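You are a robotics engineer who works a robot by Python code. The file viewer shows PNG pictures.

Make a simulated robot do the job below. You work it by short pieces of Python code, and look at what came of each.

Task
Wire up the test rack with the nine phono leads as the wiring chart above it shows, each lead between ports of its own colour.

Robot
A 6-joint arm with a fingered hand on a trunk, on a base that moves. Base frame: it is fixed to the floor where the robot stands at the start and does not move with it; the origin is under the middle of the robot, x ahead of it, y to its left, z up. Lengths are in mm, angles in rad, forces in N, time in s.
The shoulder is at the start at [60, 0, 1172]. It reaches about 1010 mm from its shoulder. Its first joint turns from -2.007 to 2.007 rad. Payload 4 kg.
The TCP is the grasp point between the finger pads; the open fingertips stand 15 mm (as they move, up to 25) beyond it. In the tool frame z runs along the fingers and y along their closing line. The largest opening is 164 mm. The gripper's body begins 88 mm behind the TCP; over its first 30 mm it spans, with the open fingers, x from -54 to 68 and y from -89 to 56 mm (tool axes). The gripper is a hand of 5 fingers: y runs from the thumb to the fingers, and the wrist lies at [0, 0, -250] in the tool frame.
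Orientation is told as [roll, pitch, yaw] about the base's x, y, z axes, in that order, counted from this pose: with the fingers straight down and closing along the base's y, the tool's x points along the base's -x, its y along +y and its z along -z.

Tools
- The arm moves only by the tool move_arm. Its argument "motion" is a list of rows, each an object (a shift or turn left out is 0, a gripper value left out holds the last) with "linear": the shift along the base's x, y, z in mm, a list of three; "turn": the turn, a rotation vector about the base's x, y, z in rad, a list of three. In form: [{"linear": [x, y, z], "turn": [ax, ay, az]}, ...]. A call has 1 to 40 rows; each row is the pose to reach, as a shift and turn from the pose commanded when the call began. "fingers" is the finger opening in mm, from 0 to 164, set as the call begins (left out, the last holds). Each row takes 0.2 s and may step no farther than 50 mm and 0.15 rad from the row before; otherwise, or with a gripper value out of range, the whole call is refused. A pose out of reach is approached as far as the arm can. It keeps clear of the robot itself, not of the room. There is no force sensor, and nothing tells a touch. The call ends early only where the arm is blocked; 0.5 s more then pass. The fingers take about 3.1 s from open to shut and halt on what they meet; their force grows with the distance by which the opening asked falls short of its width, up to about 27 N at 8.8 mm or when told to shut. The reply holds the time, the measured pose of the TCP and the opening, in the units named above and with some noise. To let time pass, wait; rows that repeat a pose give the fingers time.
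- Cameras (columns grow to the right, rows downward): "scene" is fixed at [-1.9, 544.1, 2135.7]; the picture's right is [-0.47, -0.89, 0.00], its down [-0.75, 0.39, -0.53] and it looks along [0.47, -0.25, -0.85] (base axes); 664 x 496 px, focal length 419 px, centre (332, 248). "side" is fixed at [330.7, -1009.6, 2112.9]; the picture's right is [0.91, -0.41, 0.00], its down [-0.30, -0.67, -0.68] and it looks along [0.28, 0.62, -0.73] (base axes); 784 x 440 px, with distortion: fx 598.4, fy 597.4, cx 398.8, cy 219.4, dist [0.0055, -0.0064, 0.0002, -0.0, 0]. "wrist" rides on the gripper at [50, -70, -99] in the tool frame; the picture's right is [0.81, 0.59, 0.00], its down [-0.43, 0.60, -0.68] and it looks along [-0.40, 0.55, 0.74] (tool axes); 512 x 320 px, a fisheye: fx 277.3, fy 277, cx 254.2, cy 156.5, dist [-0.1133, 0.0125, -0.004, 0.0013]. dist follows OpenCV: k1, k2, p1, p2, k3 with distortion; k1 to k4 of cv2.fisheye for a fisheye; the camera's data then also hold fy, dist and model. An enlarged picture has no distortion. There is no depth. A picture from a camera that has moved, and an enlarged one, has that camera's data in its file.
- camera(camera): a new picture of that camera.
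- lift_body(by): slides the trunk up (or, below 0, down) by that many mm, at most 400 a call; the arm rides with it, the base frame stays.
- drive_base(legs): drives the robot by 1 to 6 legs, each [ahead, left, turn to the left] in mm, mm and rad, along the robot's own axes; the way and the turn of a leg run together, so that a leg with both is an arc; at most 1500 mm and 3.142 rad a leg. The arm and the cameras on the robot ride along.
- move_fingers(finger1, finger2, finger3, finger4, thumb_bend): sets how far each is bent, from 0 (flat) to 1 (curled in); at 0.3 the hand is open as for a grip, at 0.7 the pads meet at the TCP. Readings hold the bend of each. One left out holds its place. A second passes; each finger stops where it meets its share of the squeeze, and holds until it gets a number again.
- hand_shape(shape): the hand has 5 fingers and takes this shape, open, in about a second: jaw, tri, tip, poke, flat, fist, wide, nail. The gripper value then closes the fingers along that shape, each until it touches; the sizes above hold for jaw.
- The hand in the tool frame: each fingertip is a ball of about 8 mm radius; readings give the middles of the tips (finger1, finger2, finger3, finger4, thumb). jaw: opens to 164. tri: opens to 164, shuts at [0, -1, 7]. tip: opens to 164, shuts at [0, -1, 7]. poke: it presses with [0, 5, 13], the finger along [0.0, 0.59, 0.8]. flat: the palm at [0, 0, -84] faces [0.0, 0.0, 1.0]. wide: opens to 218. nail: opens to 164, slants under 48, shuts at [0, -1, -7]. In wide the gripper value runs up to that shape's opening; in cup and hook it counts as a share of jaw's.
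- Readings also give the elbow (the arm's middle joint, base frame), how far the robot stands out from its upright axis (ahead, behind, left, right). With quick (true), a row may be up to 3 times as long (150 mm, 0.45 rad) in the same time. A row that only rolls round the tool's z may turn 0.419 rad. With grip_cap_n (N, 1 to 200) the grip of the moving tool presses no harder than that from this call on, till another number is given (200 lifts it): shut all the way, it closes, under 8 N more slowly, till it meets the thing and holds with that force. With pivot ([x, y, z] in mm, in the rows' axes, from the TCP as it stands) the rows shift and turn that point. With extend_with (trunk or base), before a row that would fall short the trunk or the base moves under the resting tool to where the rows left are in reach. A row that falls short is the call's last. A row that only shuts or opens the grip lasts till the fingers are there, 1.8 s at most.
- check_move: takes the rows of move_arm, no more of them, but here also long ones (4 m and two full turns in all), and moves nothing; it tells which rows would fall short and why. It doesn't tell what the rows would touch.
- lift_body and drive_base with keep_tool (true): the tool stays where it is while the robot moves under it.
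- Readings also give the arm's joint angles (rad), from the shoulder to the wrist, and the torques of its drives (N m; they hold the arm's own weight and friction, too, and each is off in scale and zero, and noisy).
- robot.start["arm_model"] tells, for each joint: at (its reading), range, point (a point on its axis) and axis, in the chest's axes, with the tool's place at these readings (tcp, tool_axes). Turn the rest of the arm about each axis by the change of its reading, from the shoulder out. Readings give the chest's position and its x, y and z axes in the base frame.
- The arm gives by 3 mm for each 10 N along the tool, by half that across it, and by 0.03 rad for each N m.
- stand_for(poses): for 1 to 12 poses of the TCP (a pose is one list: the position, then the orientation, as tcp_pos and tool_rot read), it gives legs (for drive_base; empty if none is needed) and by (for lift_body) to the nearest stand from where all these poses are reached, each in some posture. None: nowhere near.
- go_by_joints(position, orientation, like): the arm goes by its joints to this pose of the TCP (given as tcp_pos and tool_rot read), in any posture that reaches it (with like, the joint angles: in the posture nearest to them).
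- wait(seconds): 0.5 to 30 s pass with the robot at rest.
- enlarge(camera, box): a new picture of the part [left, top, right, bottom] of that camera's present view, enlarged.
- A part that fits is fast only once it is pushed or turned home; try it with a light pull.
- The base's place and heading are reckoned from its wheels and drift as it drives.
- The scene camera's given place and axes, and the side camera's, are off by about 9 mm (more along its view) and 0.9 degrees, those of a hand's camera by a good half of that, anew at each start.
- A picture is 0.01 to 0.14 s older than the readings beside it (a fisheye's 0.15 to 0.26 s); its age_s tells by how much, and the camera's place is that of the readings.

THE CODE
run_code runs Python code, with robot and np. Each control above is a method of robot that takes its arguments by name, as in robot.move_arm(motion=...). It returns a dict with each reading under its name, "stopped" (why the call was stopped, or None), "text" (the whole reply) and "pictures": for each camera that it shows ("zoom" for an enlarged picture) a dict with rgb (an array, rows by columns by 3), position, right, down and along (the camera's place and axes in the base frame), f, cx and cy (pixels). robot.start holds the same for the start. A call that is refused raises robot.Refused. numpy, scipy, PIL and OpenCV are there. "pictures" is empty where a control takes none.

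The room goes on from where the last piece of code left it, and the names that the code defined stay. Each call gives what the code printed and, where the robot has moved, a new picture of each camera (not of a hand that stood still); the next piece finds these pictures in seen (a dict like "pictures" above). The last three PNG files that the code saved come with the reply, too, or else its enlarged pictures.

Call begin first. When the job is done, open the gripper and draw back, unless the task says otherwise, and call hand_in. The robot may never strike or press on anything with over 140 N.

Request:
begin()

```text
The code runs in /workdir/runs/start0.
clock: 0.0
tcp_pos: [381.7, -230.6, 1153.7]
tool_rot: [0.0, 0.0, 0.0]
gripper_width: 164.2
shape: jaw
bend: [0.3, 0.3, 0.3, 0.3, 0.3]
fingertips: [[84.5, -27.7, 6.8], [52.7, 72.7, 7.5], [-53.0, 72.5, 6.8], [-84.4, -27.7, 6.5], [0.5, -89.8, 7.0]]
joint angles: [0.623, -0.087, 0.0, 2.058, 0.0, 1.169, -2.194]
joint torques: [0.18, -10.22, 0.57, -10.13, -0.04, -0.04, 0.02]
elbow: [68.9, -4.4, 1526.4]
trunk travel left (down, up): [-700.0, 290.0]
robot x, y, heading: [1.5, 0.1, 0.005]
stands out: [479.0, 308.0, 308.0, 329.0]
chest position: [0.3, -0.3, 1171.7]
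chest axes: [[1.0, 0.0, -0.0005], [0.0, 1.0, -0.0003], [0.0005, 0.0003, 1.0]]
at 0 s; pictures: scene, wrist, side
```

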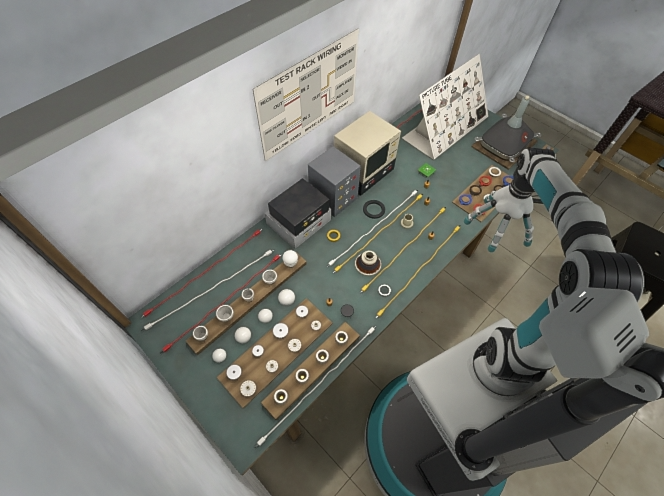

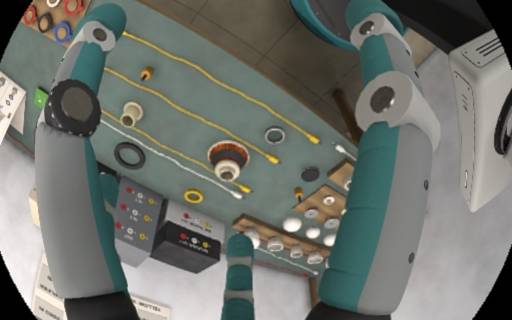

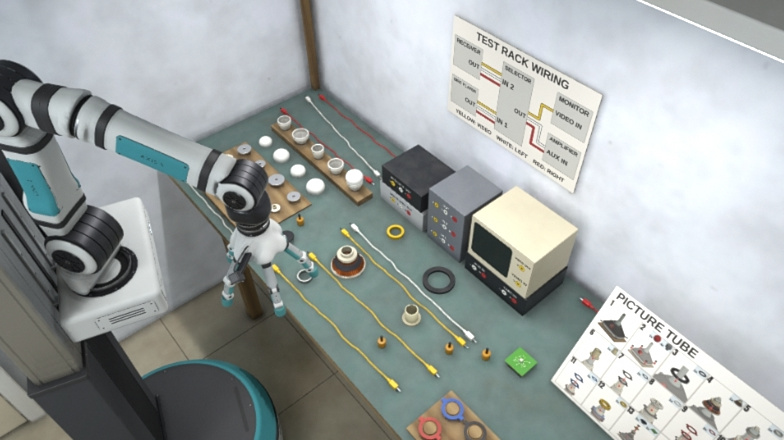

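```python
print(robot.start.keys())
print(robot.start["arm_model"])
for k,v in robot.start["pictures"].items():
    print(k,{a:b for a,b in v.items() if a!='rgb'})
r=robot.enlarge(camera="side",box=[430,5,630,205])
print(r['text'])
r=robot.enlarge(camera="side",box=[370,135,590,325])
r=robot.enlarge(camera="scene",box=[255,105,415,255])
```

```text
dict_keys(['stopped', 'text', 'clock', 'tcp_pos', 'tool_rot', 'gripper_width', 'shape', 'bend', 'fingertips', 'joint angles', 'joint torques', 'elbow', 'trunk travel left (down, up)', 'robot x, y, heading', 'stands out', 'chest position', 'chest axes', 'pictures', 'arm_model'])
{'at': [0.62238, -0.08657, 0.0, 2.05844, -0.00017, 1.16972, -2.19301], 'range': [[-1.95477, 1.95477], [-0.31416, 2.70526], [0.0, 0.0], [0.03491, 2.56563], [-2.86234, 2.86234], [-1.41372, 1.41372], [-3.00197, 3.00197]], 'point': [[59.5, -0.3, -99.6], [59.4, -0.3, 0.4], [52.0, 5.0, 105.8], [66.0, -5.3, 355.2], [175.2, -83.6, 340.6], [380.8, -231.1, 233.3], [380.9, -231.0, 163.3]], 'axis': [[0.0005, 0.0003, -1.0], [0.5829, 0.8125, 0.0005], [0.0, 0.0, 0.0], [0.5829, 0.8125, 0.0005], [0.7482, -0.5366, -0.3903], [0.5829, 0.8125, 0.0004], [0.0003, 0.0003, -1.0]], 'slides': [False, False, False, False, False, False, False], 'tcp': [380.9, -231.0, -16.7], 'tool_axes': [[-1.0, 0.0001, -0.0003], [0.0001, 1.0, 0.0003], [0.0003, 0.0003, -1.0]]}
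scene {'position': array([-1.9000e+00,  5.4410e+02,  2.1357e+03]), 'right': array([-0.465 , -0.8853,  0.    ]), 'down': array([-0.7498,  0.3938, -0.5317]), 'along': array([ 0.4707, -0.2473, -0.8469]), 'f': 418.6, 'cx': 332.0, 'cy': 248.0, 'age_s': 0.133}
wrist {'position': array([ 333. , -302.8, 1253.5]), 'right': array([-0.8087,  0.5882,  0.0011]), 'down': array([0.4341, 0.5954, 0.6761]), 'along': array([ 0.3971,  0.5472, -0.7368]), 'f': 277.3, 'cx': 254.2, 'cy': 156.5, 'fy': 277.0, 'dist': array([-0.1133,  0.0125, -0.004 ,  0.0013]), 'model': 'fisheye', 'age_s': 0.189}
side {'position': array([  330.7, -1009.6,  2112.9]), 'right': array([ 0.9138, -0.4062,  0.    ]), 'down': array([-0.2976, -0.6694, -0.6807]), 'along': array([ 0.2765,  0.622 , -0.7326]), 'f': 598.4, 'cx': 398.8, 'cy': 219.4, 'fy': 597.4, 'dist': array([ 0.0055, -0.0064,  0.0002, -0.    ,  0.    ]), 'model': 'radial', 'age_s': 0.104}
2.21 times; it has an f, cx and cy of its own
at 0 s; pictures: 002_zoom.png, 003_zoom.png, 004_zoom.png
```

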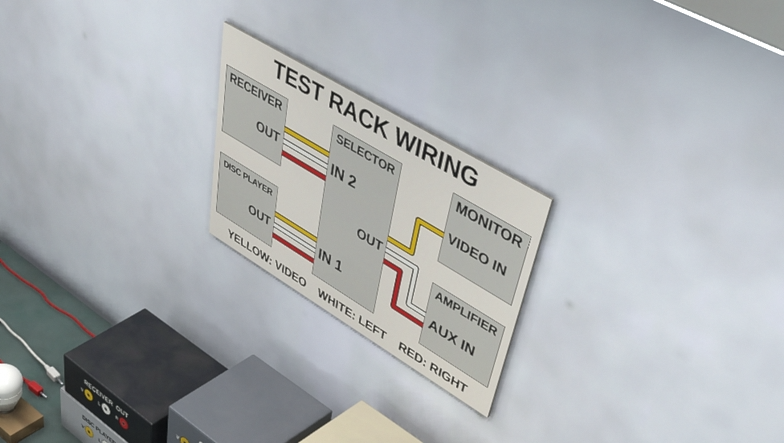

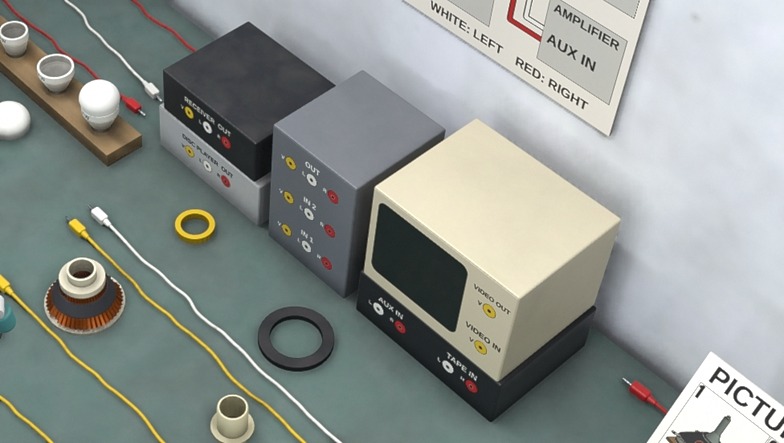

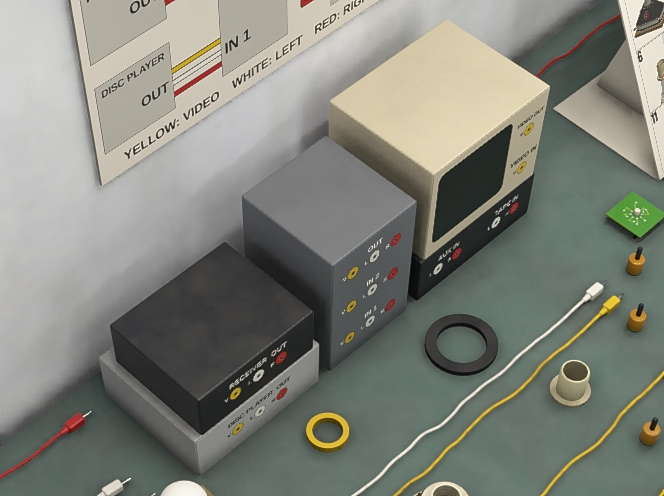

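```python
r=robot.enlarge(camera="scene",box=[120,210,340,375])
r=robot.enlarge(camera="scene",box=[190,290,420,480])
r=robot.enlarge(camera="scene",box=[310,160,500,330])
```

```text
at 0 s; pictures: 005_zoom.png, 006_zoom.png, 007_zoom.png
```

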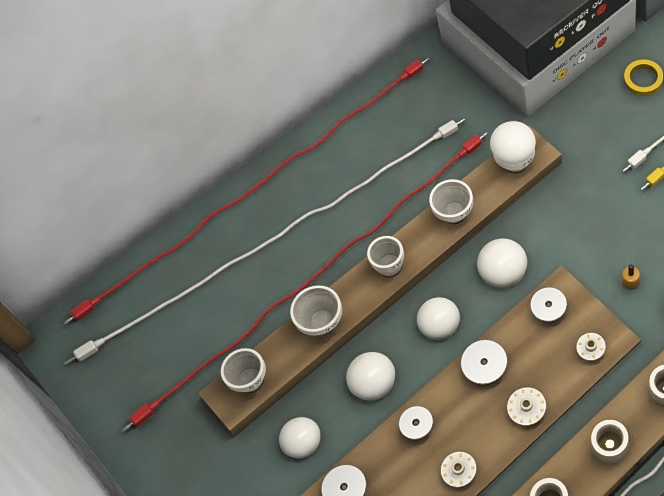

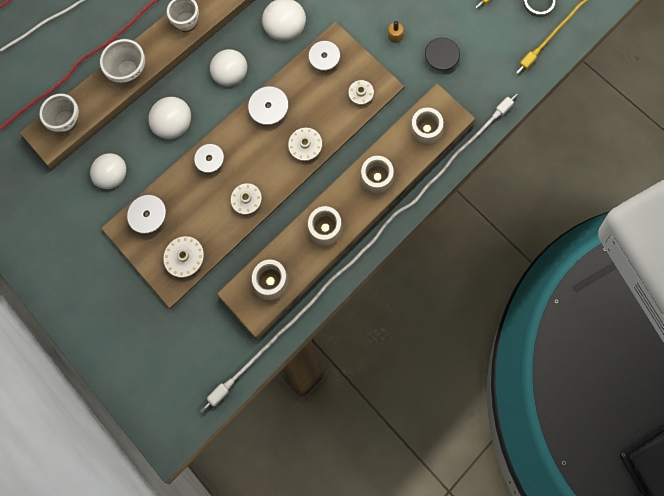

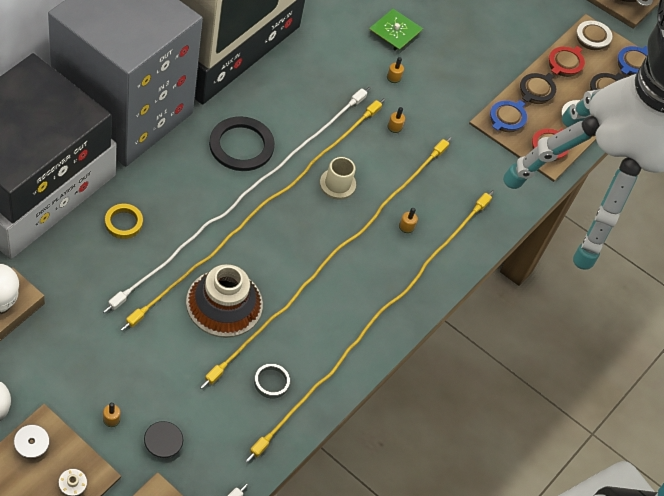

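```python
r=robot.enlarge(camera="scene",box=[380,50,560,190])
r=robot.enlarge(camera="side",box=[484,250,784,440])
r=robot.enlarge(camera="side",box=[170,70,430,240])
```

```text
at 0 s; pictures: 008_zoom.png, 009_zoom.png, 010_zoom.png
```

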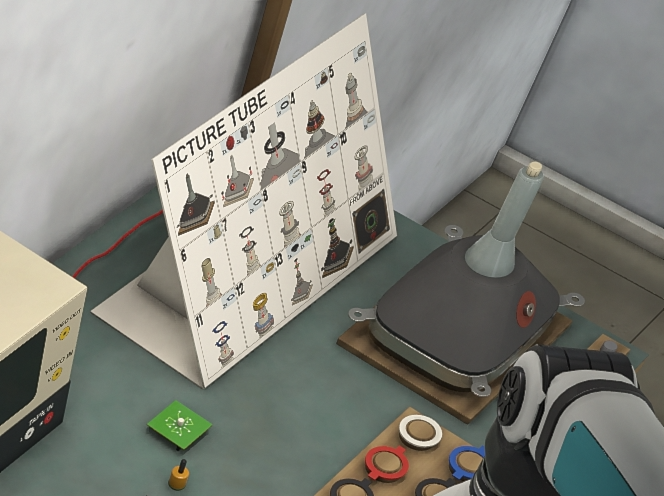

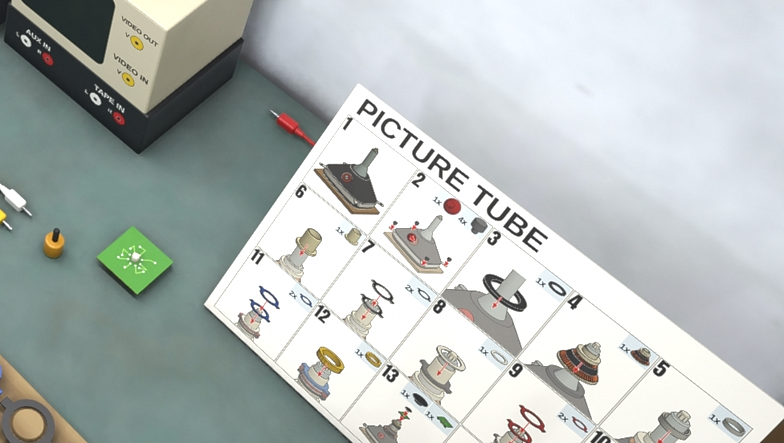

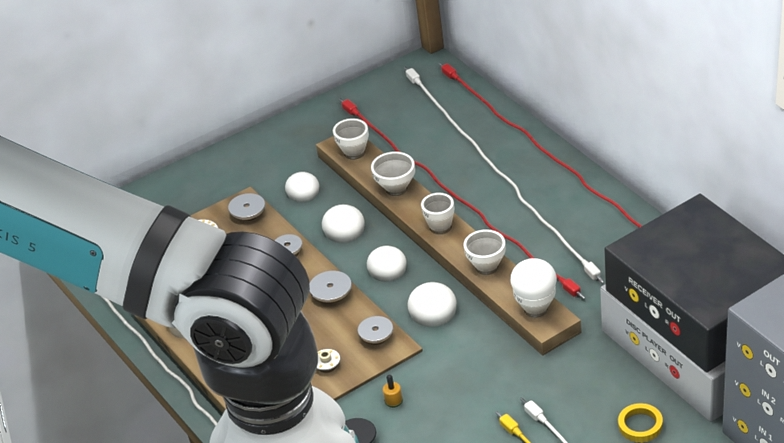

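```python
import cv2, os, pickle, time
from PIL import Image, ImageDraw
from scipy.spatial.transform import Rotation as Rot
from scipy.optimize import least_squares
np.set_printoptions(precision=2,suppress=True,linewidth=160)
print(os.getcwd(), os.listdir('.'))
def camR(p): return np.array([p['right'],p['down'],p['along']],float).T
def ray(p,u,v):
    f=p['f']; fy=p.get('fy',f)
    K=np.array([[f,0,p['cx']],[0,fy,p['cy']],[0,0,1]],float)
    pt=np.array([[[u,v]]],float)
    m=p.get('model')
    if m=='fisheye': x=cv2.fisheye.undistortPoints(pt,K,np.array(p['dist'],float))[0,0]
    elif m=='radial': x=cv2.undistortPoints(pt,K,np.array(p['dist'],float))[0,0]
    else: x=np.array([(u-p['cx'])/f,(v-p['cy'])/fy])
    d=camR(p)@np.array([x[0],x[1],1.]); return np.array(p['position'],float),d/np.linalg.norm(d)
def proj(p,X):
    X=np.atleast_2d(np.array(X,float))
    c=(X-np.array(p['position']))@camR(p)
    f=p['f']; fy=p.get('fy',f); m=p.get('model')
    if m=='fisheye':
        r=np.hypot(c[:,0],c[:,1])+1e-12; th=np.arctan2(r,c[:,2]); k=p['dist']
        td=th*(1+k[0]*th**2+k[1]*th**4+k[2]*th**6+k[3]*th**8)
        x=c[:,0]/r*td; y=c[:,1]/r*td
    else:
        x=c[:,0]/c[:,2]; y=c[:,1]/c[:,2]
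        if m=='radial':
            k=p['dist']; r2=x*x+y*y; g=1+k[0]*r2+k[1]*r2*r2
            x,y=x*g+2*k[2]*x*y+k[3]*(r2+2*x*x), y*g+k[2]*(r2+2*y*y)+2*k[3]*x*y
    return np.stack([p['cx']+f*x,p['cy']+fy*y],1)
def tri(rays):
    A=np.zeros((3,3));b=np.zeros(3)
    for o,d in rays:
        M=np.eye(3)-np.outer(d,d);A+=M;b+=M@o
    X=np.linalg.solve(A,b)
    return X,[float(np.linalg.norm(np.cross(X-o,d))) for o,d in rays]
def onz(p,u,v,z):
    o,d=ray(p,u,v); return o+d*(z-o[2])/d[2]
S0=robot.start['pictures']
zs=robot.enlarge(camera="side",box=[370,135,590,325])['pictures']['zoom']
zc=robot.enlarge(camera="scene",box=[255,105,415,255])['pictures']['zoom']
print({a:b for a,b in zs.items() if a!='rgb'})
pairs={'recV':((189,113),(235,393)),'recL':((207,127),(258,375)),'recR':((226,143),(281,357)),
'discV':((190,151),(238,428)),'discL':((207,166),(260,411)),'discR':((225,181),(282,393)),
'outV':((291,163),(352,272)),'outL':((311,180),(374,256)),'outR':((332,197),(395,239)),
'in2V':((288,197),(351,305)),'in2L':((308,213),(372,289)),'in2R':((329,231),(393,273)),
'in1V':((286,230),(349,338)),'in1L':((306,246),(370,321)),'in1R':((326,263),(390,305)),
'auxL':((378,309),(438,269)),'auxR':((400,326),(456,254)),'vin':((481,347),(521,168)),'vout':((489,311),(528,130)),
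'tapeL':((448,366),(495,222)),'tapeR':((471,386),(513,208)),'ringY':((195,224),(328,430)),'ringB':((296,335),(461,342)),
'selbot':((344,297),(408,303)),'seltopFL':((273,124),(332,265)),'seltopFR':((354,192),(416,204)),'wplug':((99,214),(0,0))}
for k,(a,b) in pairs.items():
    print(k,*tri([ray(zs,*a),ray(zc,*b)]))
```

```text
/workdir/runs/start0 ['now.json', '.link', '.new', '.mark', '.shown', 'printed.txt', 'pics']
{'position': array([  330.7, -1009.6,  2112.9]), 'right': array([ 0.91, -0.41,  0.  ]), 'down': array([-0.3 , -0.67, -0.68]), 'along': array([ 0.28,  0.62, -0.73]), 'f': 1394.7, 'cx': 202.8, 'cy': 196.9, 'age_s': 0.104}
recV [852.26 206.7  850.88] [0.8323490419163041, 0.8323490419166064]
recL [862.63 172.51 851.45] [0.6317325812125847, 0.6317325812127924]
recR [873.77 137.18 850.21] [0.9617403024107848, 0.9617403024106123]
discV [852.96 206.87 779.48] [0.45856037819230966, 0.45856037819219864]
discL [863.   172.8  778.62] [0.7112134243467738, 0.7112134243467897]
discR [873.65 137.85 778.97] [1.0352335155648835, 1.0352335155647199]
outV [908.79  26.   903.13] [1.0102654402196025, 1.0102654402196805]
outL [918.54  -8.54 902.4 ] [1.1680431500311623, 1.1680431500311623]
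outR [929.33 -43.04 902.31] [1.7610278650042583, 1.7610278650038915]
in2V [908.17  26.16 843.17] [1.4580186979282581, 1.4580186979281458]
in2L [918.51  -7.96 843.  ] [1.192116707070637, 1.1921167070712269]
in2R [929.5  -43.29 841.29] [1.4313945343893713, 1.4313945343894456]
in1V [908.92  27.42 779.35] [1.1876244408398415, 1.1876244408398022]
in1L [919.56  -7.87 780.34] [1.1382306559280442, 1.1382306559281221]
in1R [930.29 -42.5  779.71] [1.417370924329174, 1.4173709243289705]
auxL [ 957.65 -128.59  772.91] [1.5670815076491806, 1.567081507649092]
auxR [ 969.27 -162.13  772.41] [1.320622307436451, 1.3206223074364989]
vin [1003.14 -271.43  845.19] [1.0051288364911797, 1.0051288364913946]
vout [1002.08 -271.5   911.38] [1.096796904573688, 1.0967969045739436]
tapeL [ 992.94 -236.07  771.3 ] [1.9452334601516532, 1.9452334601515198]
tapeR [1003.68 -270.86  769.89] [2.19402572331046, 2.194025723310672]
ringY [816.12 105.64 752.86] [1.0476426827122711, 1.0476426827123466]
ringB [ 858.5  -106.53  747.46] [1.8508257564982182, 1.850825756498475]
selbot [941.22 -77.76 748.89] [3.4586186460911157, 3.458618646090939]
seltopFL [898.29  58.23 944.11] [0.6777360291218595, 0.6777360291216808]
seltopFR [938.72 -74.38 937.28] [1.525864713771281, 1.5258647137713963]
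wplug [ 839.28  168.98 1129.44] [308.5024400306856, 308.5024400306855]
at 0 s; pictures: 011_zoom.png, 012_zoom.png
```

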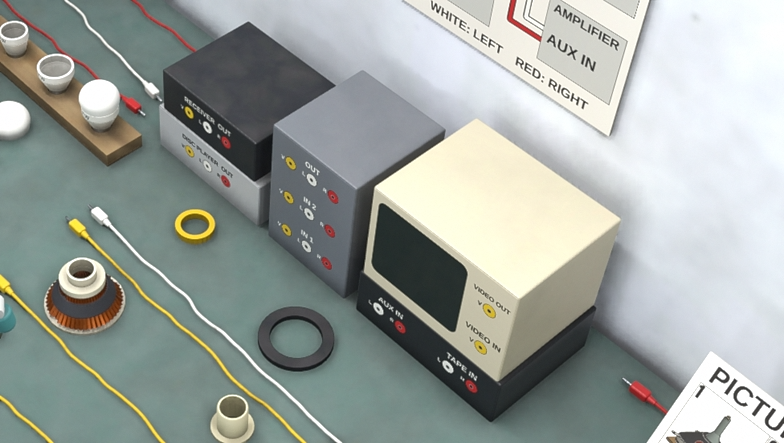

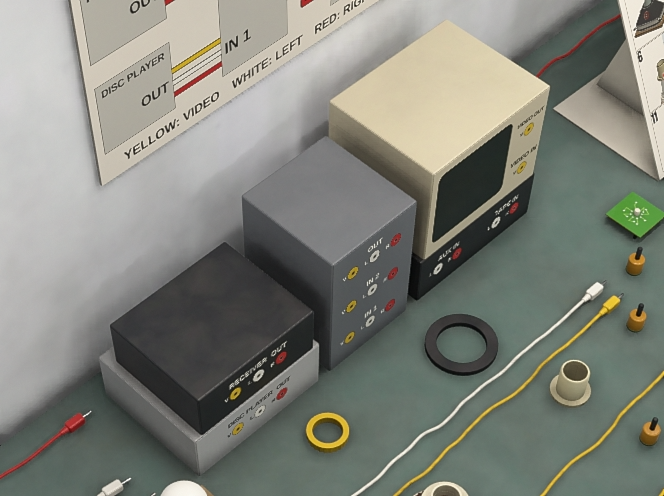

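```python
YAW=0.305
def Rz(a): return Rot.from_rotvec([0,0,a]).as_matrix()
RT=Rz(YAW)   # table frame: u into the panel, v to the left
def T2B(p): return np.array(p,float)@RT.T
def B2T(p): return np.array(p,float)@RT
def ortho(pics,u0,u1,v0,v1,z,s=1.0,grid=100,toB=None):
    toB=toB or T2B
    H=int((u1-u0)*s);W=int((v1-v0)*s)
    U,V=np.meshgrid(u1-np.arange(H)/s,v1-np.arange(W)/s,indexing='ij')
    X=toB(np.stack([U.ravel(),V.ravel(),np.full(U.size,z)],1))
    out=np.zeros((H,W,3),np.uint8)
    for p in pics:
        uv=proj(p,X).astype(np.float32); h,w=p['rgb'].shape[:2]
        fr=((X-p['position'])@np.array(p['along'])>0)
        ok=((uv[:,0]>0)&(uv[:,0]<w-1)&(uv[:,1]>0)&(uv[:,1]<h-1)&fr).reshape(H,W)
        im=cv2.remap(np.ascontiguousarray(p['rgb']),uv[:,0].reshape(H,W),uv[:,1].reshape(H,W),cv2.INTER_CUBIC)
        out[ok]=im[ok]
    if grid:
        ov=out.copy()
        for u in range(int(np.ceil(u0/grid)*grid),int(u1),grid):
            y=int((u1-u)*s);cv2.line(ov,(0,y),(W,y),(0,255,255),1);cv2.putText(out,str(u),(2,y-2),0,0.4,(0,255,255),1)
        for v in range(int(np.ceil(v0/grid)*grid),int(v1),grid):
            x=int((v1-v)*s);cv2.line(ov,(x,0),(x,H),(0,255,255),1);cv2.putText(out,str(v),(x+2,12),0,0.4,(0,255,255),1)
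        out=cv2.addWeighted(out,0.75,ov,0.25,0)
    return out
def save(im,n): Image.fromarray(im).save(n)
tiles=[]
for bx in [[110,200,330,365],[170,320,390,485],[250,130,470,295],[290,220,510,385],[390,50,610,215]]:
    tiles.append(robot.enlarge(camera='scene',box=bx)['pictures']['zoom'])
save(ortho([S0['scene']]+tiles,300,1150,-1250,750,742,0.8),'o.png')
for k,(a,b) in pairs.items():
    print(k,B2T(tri([ray(zs,*a),ray(zc,*b)])[0]))
```

```text
recV [874.99 -58.77 850.88]
recL [874.62 -94.49 851.45]
recR [ 874.64 -131.54  850.21]
discV [875.71 -58.82 779.48]
discL [875.06 -94.33 778.62]
discR [ 874.72 -130.87  778.97]
outV [ 874.66 -248.11  903.13]
outL [ 873.58 -283.97  902.4 ]
outR [ 873.51 -320.12  902.31]
in2V [ 874.11 -247.77  843.17]
in2L [ 873.73 -283.41  843.  ]
in2R [ 873.6  -320.42  841.29]
in1V [ 875.21 -246.79  779.35]
in1L [ 874.76 -283.64  780.34]
in1R [ 874.59 -319.89  779.71]
auxL [ 874.84 -410.23  772.91]
auxR [ 875.85 -445.71  772.41]
vin [ 875.33 -560.14  845.19]
vout [ 874.3  -559.89  911.38]
tapeL [ 876.22 -523.35  771.3 ]
tapeR [ 876.02 -559.75  769.89]
ringY [ 810.18 -144.31  752.86]
ringB [ 786.88 -359.42  747.46]
selbot [ 874.43 -356.82  748.89]
seltopFL [ 874.32 -214.21  944.11]
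seltopFR [ 873.06 -352.83  937.28]
wplug [ 851.29  -90.84 1129.44]
at 0 s; pictures: o.png
```

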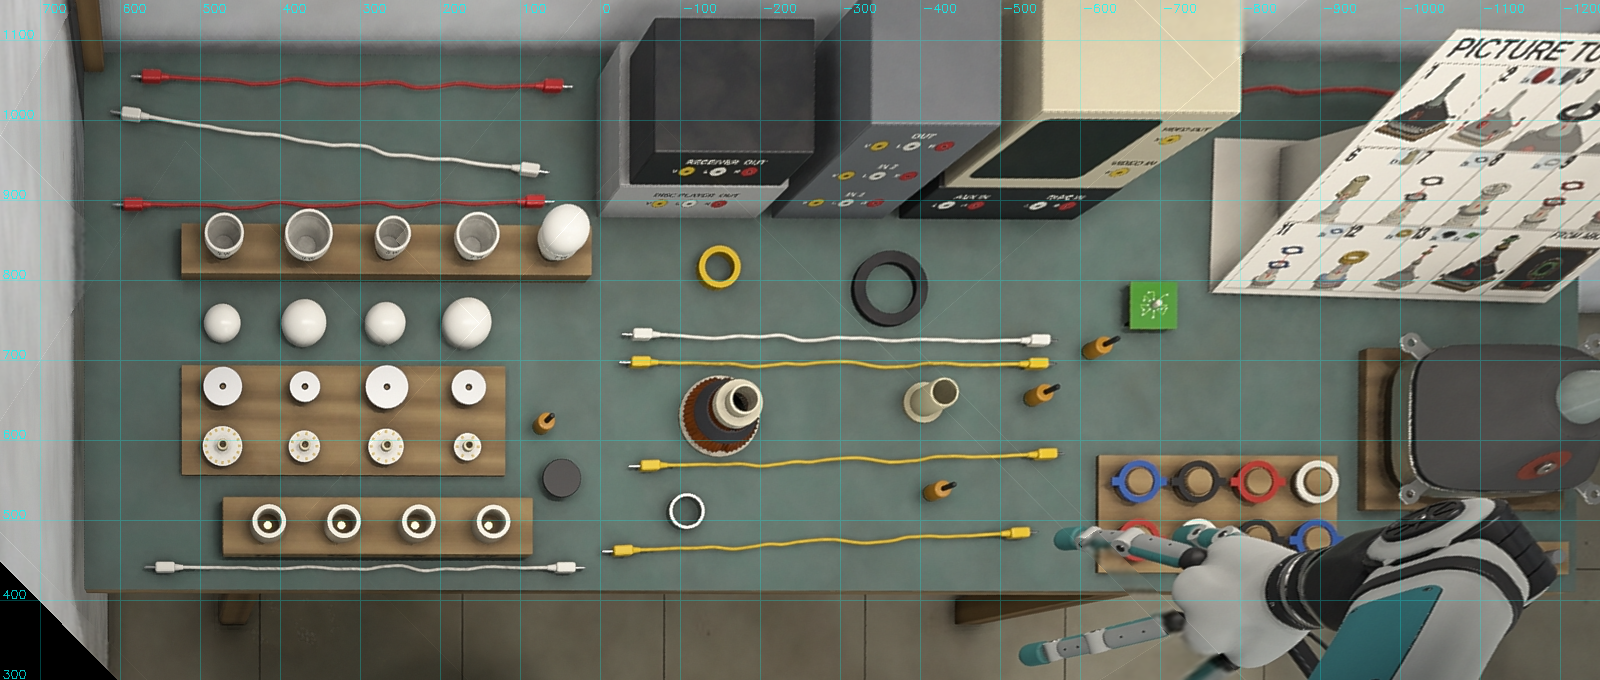

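```python
def show(r,keys=('clock','tcp_pos','tool_rot','gripper_width','bend','fingertips','stopped')):
    print({k:r.get(k) for k in keys})
def handpic(r):
    ims=[]
    for cam in ['scene','side']:
        c=proj(S0[cam],np.array(r['tcp_pos'])+[0,0,60])[0]
        h=50 if cam=='scene' else 75
        p=robot.enlarge(camera=cam,box=[int(c[0]-h),int(c[1]-h),int(c[0]+h),int(c[1]+h)])['pictures']['zoom']['rgb']
        H,W=p.shape[:2]; p=p[:,(W-H)//2:(W+H)//2]; ims.append(cv2.resize(p,(320,320),interpolation=cv2.INTER_AREA))
    ims.append(robot.camera(camera='wrist')['pictures']['wrist']['rgb'])
    return np.hstack(ims)
rows=[]
for sh in ['tip','tri','nail']:
    r=robot.hand_shape(shape=sh);print(sh);show(r)
    r=robot.move_arm(motion=[{"linear":[0,0,0]}]*3,fingers=30);show(r)
    rows.append(handpic(r))
save(np.vstack(rows),'h.png')
print(r['text'])
```

```text
tip
{'clock': 0.9, 'tcp_pos': [381.7, -230.6, 1153.7], 'tool_rot': [0.0, 0.0, 0.0], 'gripper_width': 164.2, 'bend': [0.0, 0.3, 0.3, 0.0, 0.23], 'fingertips': [[111.9, -35.8, -10.1], [52.7, 72.7, 7.5], [-53.0, 72.5, 6.8], [-111.2, -36.2, -9.7], [0.5, -89.8, 7.0]], 'stopped': None}
{'clock': 4.4, 'tcp_pos': [381.7, -230.6, 1153.7], 'tool_rot': [0.0, 0.0, 0.0], 'gripper_width': 30.4, 'bend': [0.0, 0.63, 0.63, 0.0, 0.63], 'fingertips': [[111.7, -37.5, -11.0], [13.0, 17.7, 6.5], [-12.9, 17.7, 6.4], [-111.7, -37.5, -11.5], [-0.5, -22.7, 6.2]], 'stopped': None}
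tri
{'clock': 5.3, 'tcp_pos': [381.7, -230.6, 1153.7], 'tool_rot': [0.0, 0.0, 0.0], 'gripper_width': 156.0, 'bend': [0.0, 0.31, 0.31, 0.0, 0.32], 'fingertips': [[113.4, -37.2, -10.4], [52.2, 71.4, 6.9], [-51.8, 70.5, 6.5], [-112.7, -37.2, -11.5], [0.1, -88.5, 7.9]], 'stopped': None}
{'clock': 9.0, 'tcp_pos': [381.7, -230.6, 1153.7], 'tool_rot': [0.0, 0.0, 0.0], 'gripper_width': 30.7, 'bend': [0.0, 0.63, 0.63, 0.0, 0.62], 'fingertips': [[111.0, -35.6, -8.6], [12.6, 18.6, 5.7], [-13.2, 18.6, 6.1], [-110.9, -35.8, -8.8], [0.3, -22.7, 6.6]], 'stopped': None}
nail
{'clock': 9.9, 'tcp_pos': [381.7, -230.6, 1153.7], 'tool_rot': [0.0, 0.0, 0.0], 'gripper_width': 156.6, 'bend': [0.0, 0.31, 0.31, 0.0, 0.32], 'fingertips': [[111.6, -35.6, -9.5], [52.5, 71.0, 8.0], [-52.2, 70.9, 7.9], [-112.0, -35.9, -9.6], [0.3, -88.3, 7.1]], 'stopped': None}
{'clock': 13.1, 'tcp_pos': [381.7, -230.6, 1153.7], 'tool_rot': [0.0, 0.0, 0.0], 'gripper_width': 29.3, 'bend': [0.0, 0.68, 0.68, 0.0, 0.57], 'fingertips': [[111.6, -35.6, -9.5], [14.6, 17.8, -7.1], [-14.2, 18.3, -7.3], [-112.0, -35.9, -9.6], [0.0, -23.0, -6.1]], 'stopped': None}
clock: 13.1
tcp_pos: [381.7, -230.6, 1153.7]
tool_rot: [0.0, 0.0, 0.0]
gripper_width: 29.3
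shape: nail
bend: [0.0, 0.68, 0.68, 0.0, 0.57]
fingertips: [[111.6, -35.6, -9.5], [14.6, 17.8, -7.1], [-14.2, 18.3, -7.3], [-112.0, -35.9, -9.6], [0.0, -23.0, -6.1]]
joint angles: [0.623, -0.087, 0.0, 2.058, 0.0, 1.169, -2.192]
joint torques: [0.13, -10.56, 0.45, -10.13, -0.05, 0.02, 0.04]
elbow: [68.9, -4.4, 1526.4]
joints allow a turn about the tool's z of: [5.061, -0.698]
trunk travel left (down, up): [-700.0, 290.0]
robot x, y, heading: [1.5, 0.1, 0.005]
stands out: [507.0, 308.0, 308.0, 327.0]
chest position: [0.3, -0.3, 1171.7]
chest axes: [[1.0, 0.0, -0.0005], [0.0, 1.0, -0.0003], [0.0005, 0.0003, 1.0]]
at 13 s; pictures: scene, wrist, side, h.png
```

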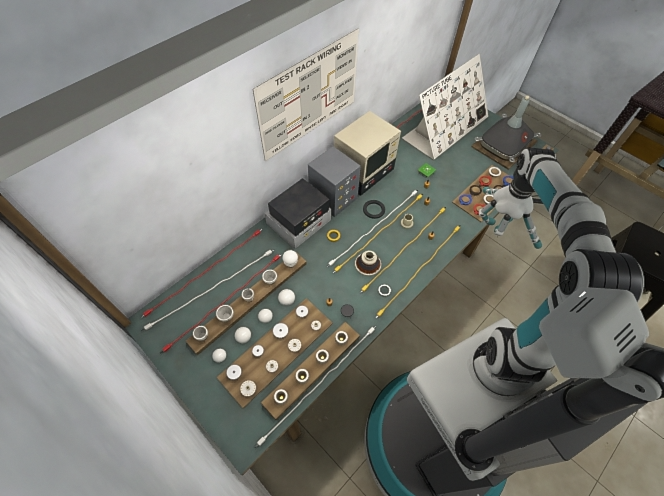

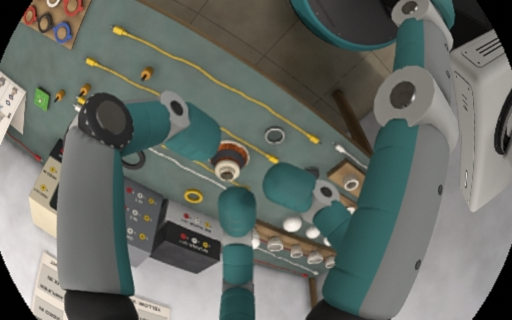

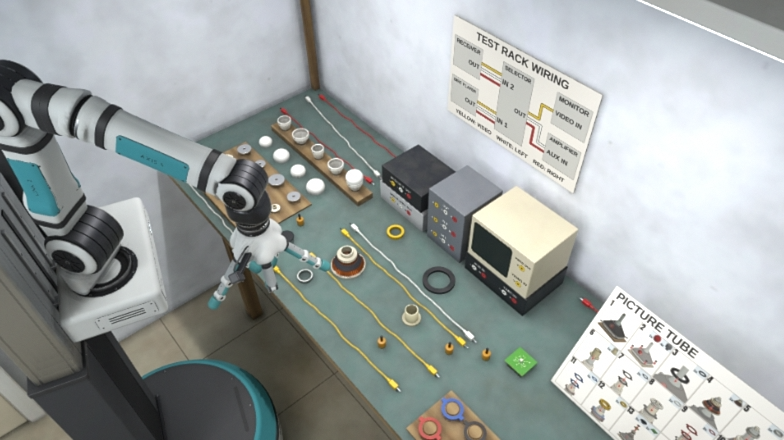

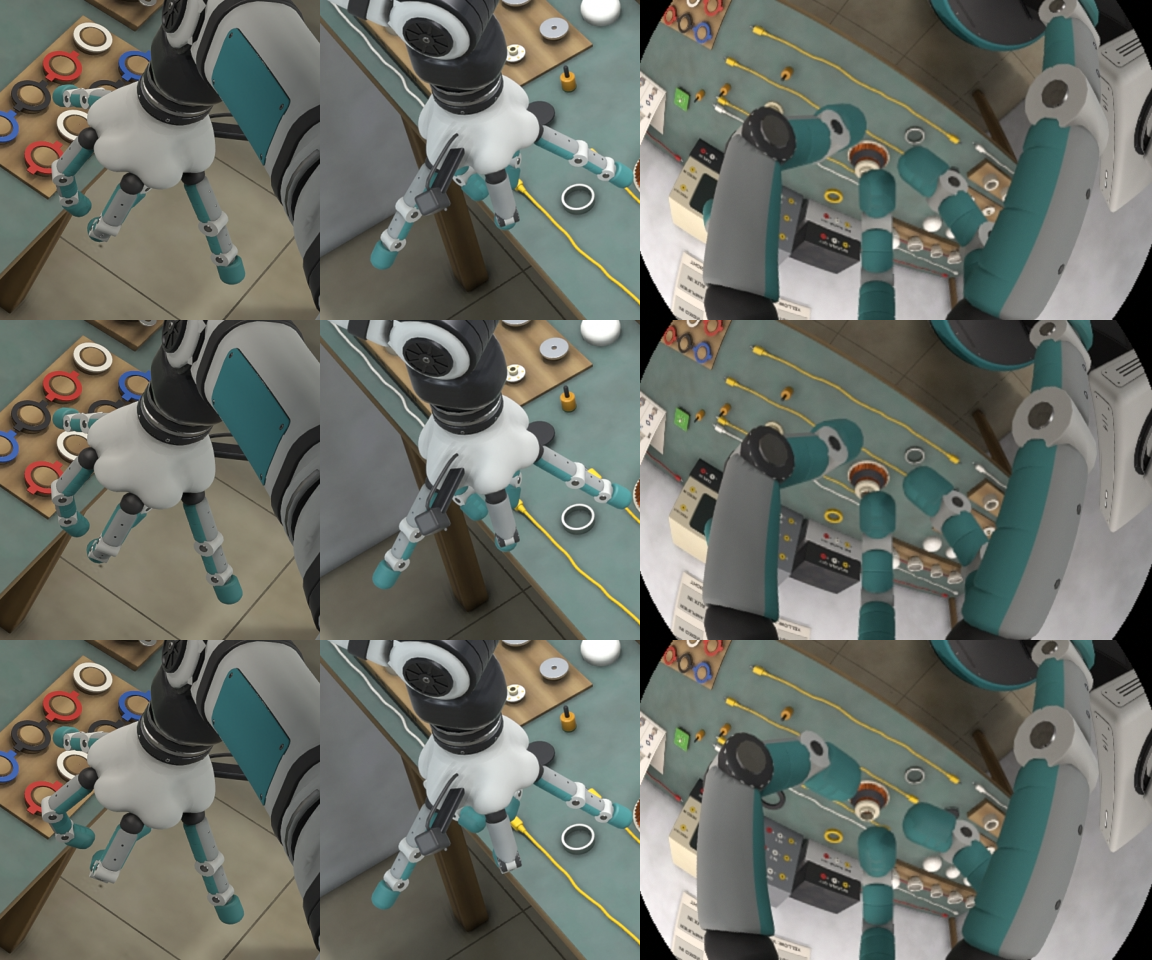

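```python
rows=[]
r=robot.hand_shape(shape='jaw');show(r)
for b in [0.4,0.5,0.6,0.7,0.8,0.9,1.0]:
    r=robot.move_fingers(finger1=b,finger4=b);print(b,r['bend'],r['fingertips'])
rows.append(handpic(r))
r=robot.move_fingers(finger2=0.6,finger3=0.6,thumb_bend=0.6);show(r)
r=robot.wait(seconds=1);show(r)
rows.append(handpic(r))
r=robot.move_fingers(finger2=0.66,finger3=0.66,thumb_bend=0.66);show(r)
rows.append(handpic(r))
save(np.vstack(rows),'h.png')
```

```text
{'clock': 14.0, 'tcp_pos': [381.7, -230.6, 1153.7], 'tool_rot': [0.0, 0.0, 0.0], 'gripper_width': 157.7, 'bend': [0.29, 0.31, 0.31, 0.29, 0.32], 'fingertips': [[86.0, -28.2, 5.9], [51.9, 71.0, 7.4], [-51.5, 70.5, 7.4], [-85.8, -27.9, 5.5], [-0.3, -87.8, 7.4]], 'stopped': None}
0.4 [0.37, 0.3, 0.3, 0.37, 0.31] [[72.7, -22.8, 6.7], [52.9, 72.9, 6.8], [-53.1, 72.3, 6.2], [-71.4, -22.8, 6.3], [0.0, -90.1, 7.2]]
0.5 [0.5, 0.3, 0.3, 0.5, 0.32] [[46.3, -15.9, 7.2], [52.9, 72.9, 6.8], [-53.1, 72.3, 6.2], [-46.5, -16.1, 7.4], [0.0, -90.1, 7.2]]
0.6 [0.59, 0.3, 0.3, 0.59, 0.32] [[28.2, -8.4, 6.9], [52.9, 72.9, 6.8], [-53.1, 72.3, 6.2], [-27.6, -8.4, 6.5], [-0.1, -90.1, 5.9]]
0.7 [0.69, 0.3, 0.3, 0.69, 0.32] [[9.3, -3.5, 6.6], [52.9, 72.9, 6.8], [-53.1, 72.3, 6.2], [-10.0, -2.6, 6.5], [-0.1, -90.1, 5.9]]
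0.8 [0.72, 0.3, 0.3, 0.72, 0.32] [[5.7, 0.5, 3.4], [52.9, 72.9, 6.8], [-53.1, 72.3, 6.2], [-6.0, 1.3, 3.0], [-0.1, -90.1, 5.9]]
0.9 [0.73, 0.3, 0.3, 0.73, 0.32] [[5.2, 2.6, 1.7], [52.9, 72.9, 6.8], [-53.1, 72.3, 6.2], [-5.5, 3.1, 2.2], [-0.1, -90.1, 5.9]]
1.0 [0.73, 0.3, 0.3, 0.73, 0.32] [[5.2, 2.6, 1.7], [52.9, 72.9, 6.8], [-53.1, 72.3, 6.2], [-5.5, 3.1, 2.2], [-0.1, -90.1, 5.9]]
{'clock': 22.3, 'tcp_pos': [381.7, -230.7, 1153.7], 'tool_rot': [0.0, 0.0, 0.0], 'gripper_width': 16.0, 'bend': [0.73, 0.53, 0.53, 0.73, 0.6], 'fingertips': [[5.2, 2.6, 1.7], [24.1, 33.4, 12.0], [-23.7, 33.4, 12.1], [-5.5, 3.1, 2.2], [0.6, -29.4, 6.7]], 'stopped': None}
{'clock': 23.3, 'tcp_pos': [381.7, -230.6, 1153.7], 'tool_rot': [0.0, 0.0, 0.0], 'gripper_width': 16.0, 'bend': [0.73, 0.6, 0.6, 0.73, 0.6], 'fingertips': [[5.2, 2.6, 1.7], [17.2, 23.7, 7.7], [-17.7, 23.1, 7.0], [-5.5, 3.1, 2.2], [0.1, -27.8, 5.7]], 'stopped': None}
{'clock': 24.1, 'tcp_pos': [381.7, -230.6, 1153.7], 'tool_rot': [0.0, 0.0, 0.0], 'gripper_width': 4.4, 'bend': [0.73, 0.65, 0.65, 0.73, 0.66], 'fingertips': [[5.2, 2.6, 1.7], [10.8, 14.6, 7.4], [-11.0, 14.3, 7.1], [-5.5, 3.1, 2.2], [-0.2, -16.9, 6.6]], 'stopped': None}
at 24 s; pictures: scene, wrist, side, h.png
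```

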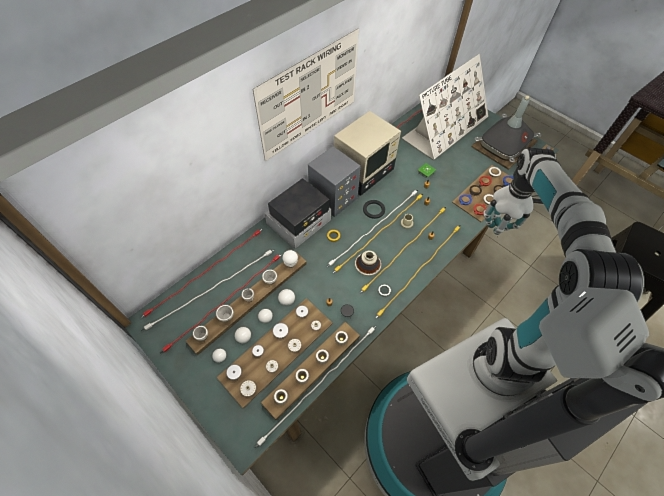

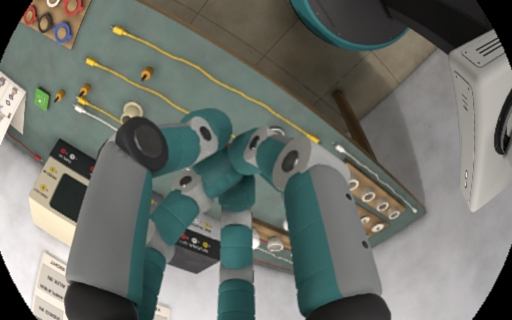

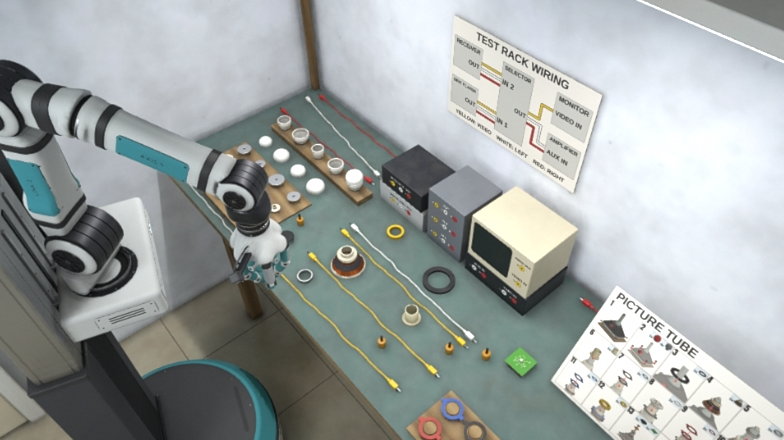

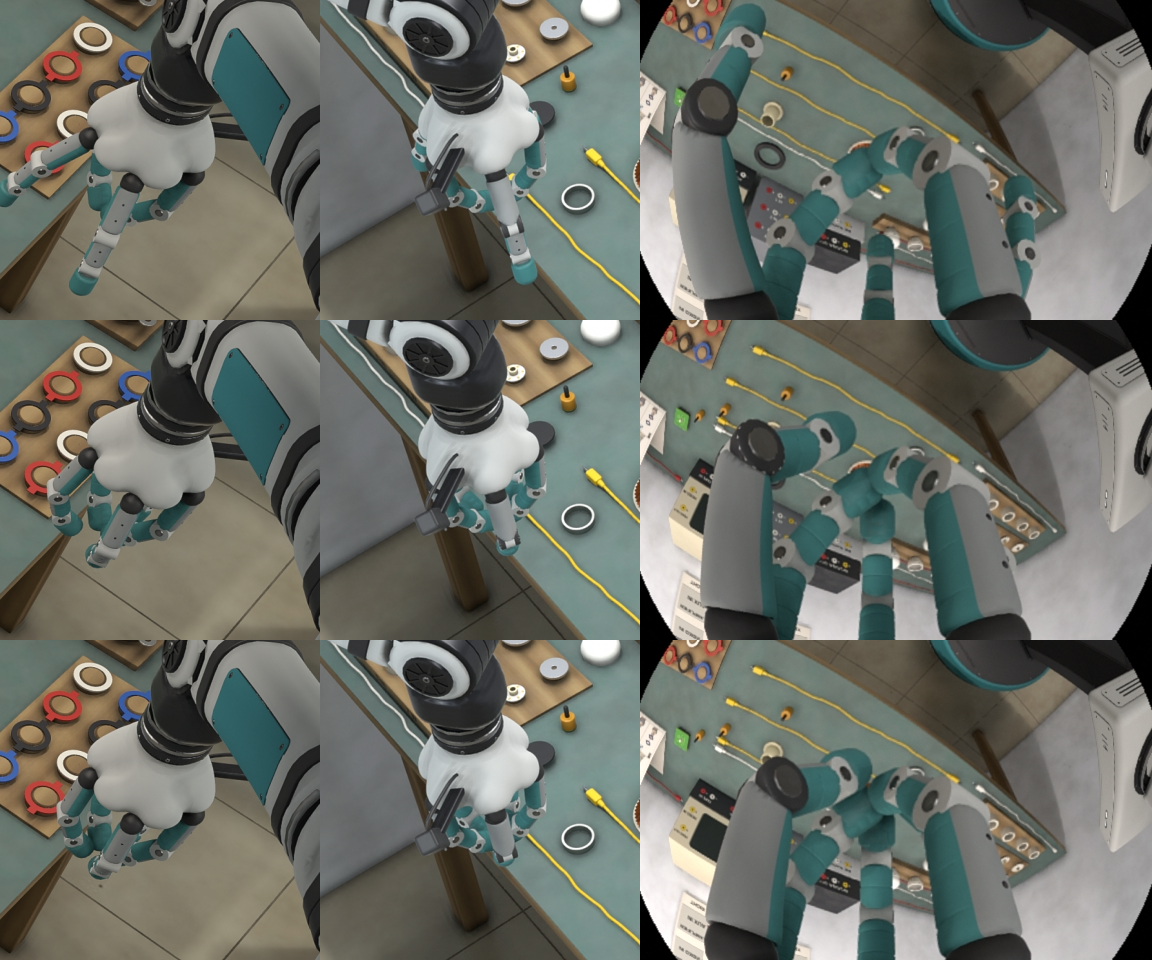

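```python
rows=[]
r=robot.hand_shape(shape='jaw');r=robot.wait(seconds=1.5);show(r)
for b in [0.7,0.8,0.9,1.0,1.0]:
    r=robot.move_fingers(finger1=b);print(b,r['bend'],r['fingertips'][0])
for b in [0.7,0.8,0.9,1.0,1.0]:
    r=robot.move_fingers(finger4=b);print(b,r['bend'],r['fingertips'][0],r['fingertips'][3])
rows.append(handpic(r))
r=robot.hand_shape(shape='fist');r=robot.wait(seconds=2);show(r)
rows.append(handpic(r))
r=robot.hand_shape(shape='poke');r=robot.wait(seconds=2);show(r)
rows.append(handpic(r))
r=robot.hand_shape(shape='flat');r=robot.wait(seconds=2);show(r)
rows.append(handpic(r))
save(np.vstack(rows),'h.png')
```

```text
{'clock': 26.6, 'tcp_pos': [381.7, -230.6, 1153.6], 'tool_rot': [0.0, 0.0, 0.0], 'gripper_width': 156.8, 'bend': [0.31, 0.31, 0.31, 0.31, 0.32], 'fingertips': [[86.0, -27.1, 6.7], [52.4, 72.8, 6.7], [-52.6, 71.6, 6.7], [-85.0, -28.3, 6.8], [-0.2, -87.1, 6.8]], 'stopped': None}
0.7 [0.5, 0.3, 0.3, 0.3, 0.31] [42.6, -14.3, 13.6]
0.8 [0.79, 0.3, 0.3, 0.3, 0.32] [-5.7, 1.5, -7.3]
0.9 [0.89, 0.3, 0.3, 0.3, 0.32] [-16.8, 5.9, -26.1]
1.0 [0.99, 0.3, 0.3, 0.3, 0.32] [-19.8, 7.1, -44.8]
1.0 [1.0, 0.3, 0.3, 0.3, 0.32] [-19.8, 6.8, -47.1]
0.7 [1.0, 0.3, 0.3, 0.49, 0.32] [-19.8, 6.8, -47.1] [-45.3, -15.1, 14.4]
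0.8 [1.0, 0.3, 0.3, 0.77, 0.32] [-19.8, 6.8, -47.1] [1.9, 0.9, -5.1]
0.9 [1.0, 0.3, 0.3, 0.87, 0.32] [-19.1, 7.4, -49.5] [14.3, 5.3, -21.9]
1.0 [1.0, 0.3, 0.3, 0.89, 0.32] [-20.3, 8.4, -50.9] [15.4, 5.3, -26.0]
1.0 [1.0, 0.3, 0.3, 0.9, 0.32] [-20.1, 6.7, -51.6] [15.3, 4.5, -27.7]
{'clock': 41.6, 'tcp_pos': [381.7, -230.6, 1153.7], 'tool_rot': [0.0, 0.0, 0.0], 'gripper_width': 0.1, 'bend': [0.78, 0.8, 0.8, 0.75, 1.0], 'fingertips': [[-0.1, -14.5, -15.3], [4.7, -5.0, -13.9], [-5.8, -4.4, -14.3], [-10.1, -13.2, -13.7], [-0.1, 13.3, -32.2]], 'stopped': None}
{'clock': 45.2, 'tcp_pos': [381.7, -230.6, 1153.7], 'tool_rot': [0.0, 0.0, 0.0], 'gripper_width': 0.1, 'bend': [0.75, 0.76, 0.75, 0.76, 0.82], 'fingertips': [[26.1, -7.7, -31.0], [16.3, 22.4, -32.3], [-15.7, 21.9, -32.1], [-25.6, -9.0, -32.0], [0.3, 0.3, 7.6]], 'stopped': None}
{'clock': 48.1, 'tcp_pos': [381.7, -230.6, 1153.7], 'tool_rot': [0.0, 0.0, 0.0], 'gripper_width': 158.2, 'bend': [0.58, 0.57, 0.58, 0.58, 0.76], 'fingertips': [[25.4, -4.0, 15.0], [13.0, 20.6, 15.8], [-13.3, 21.6, 14.8], [-25.9, -2.2, 15.2], [0.1, 25.9, -10.2]], 'stopped': None}
at 48 s; pictures: scene, wrist, side, h.png
```

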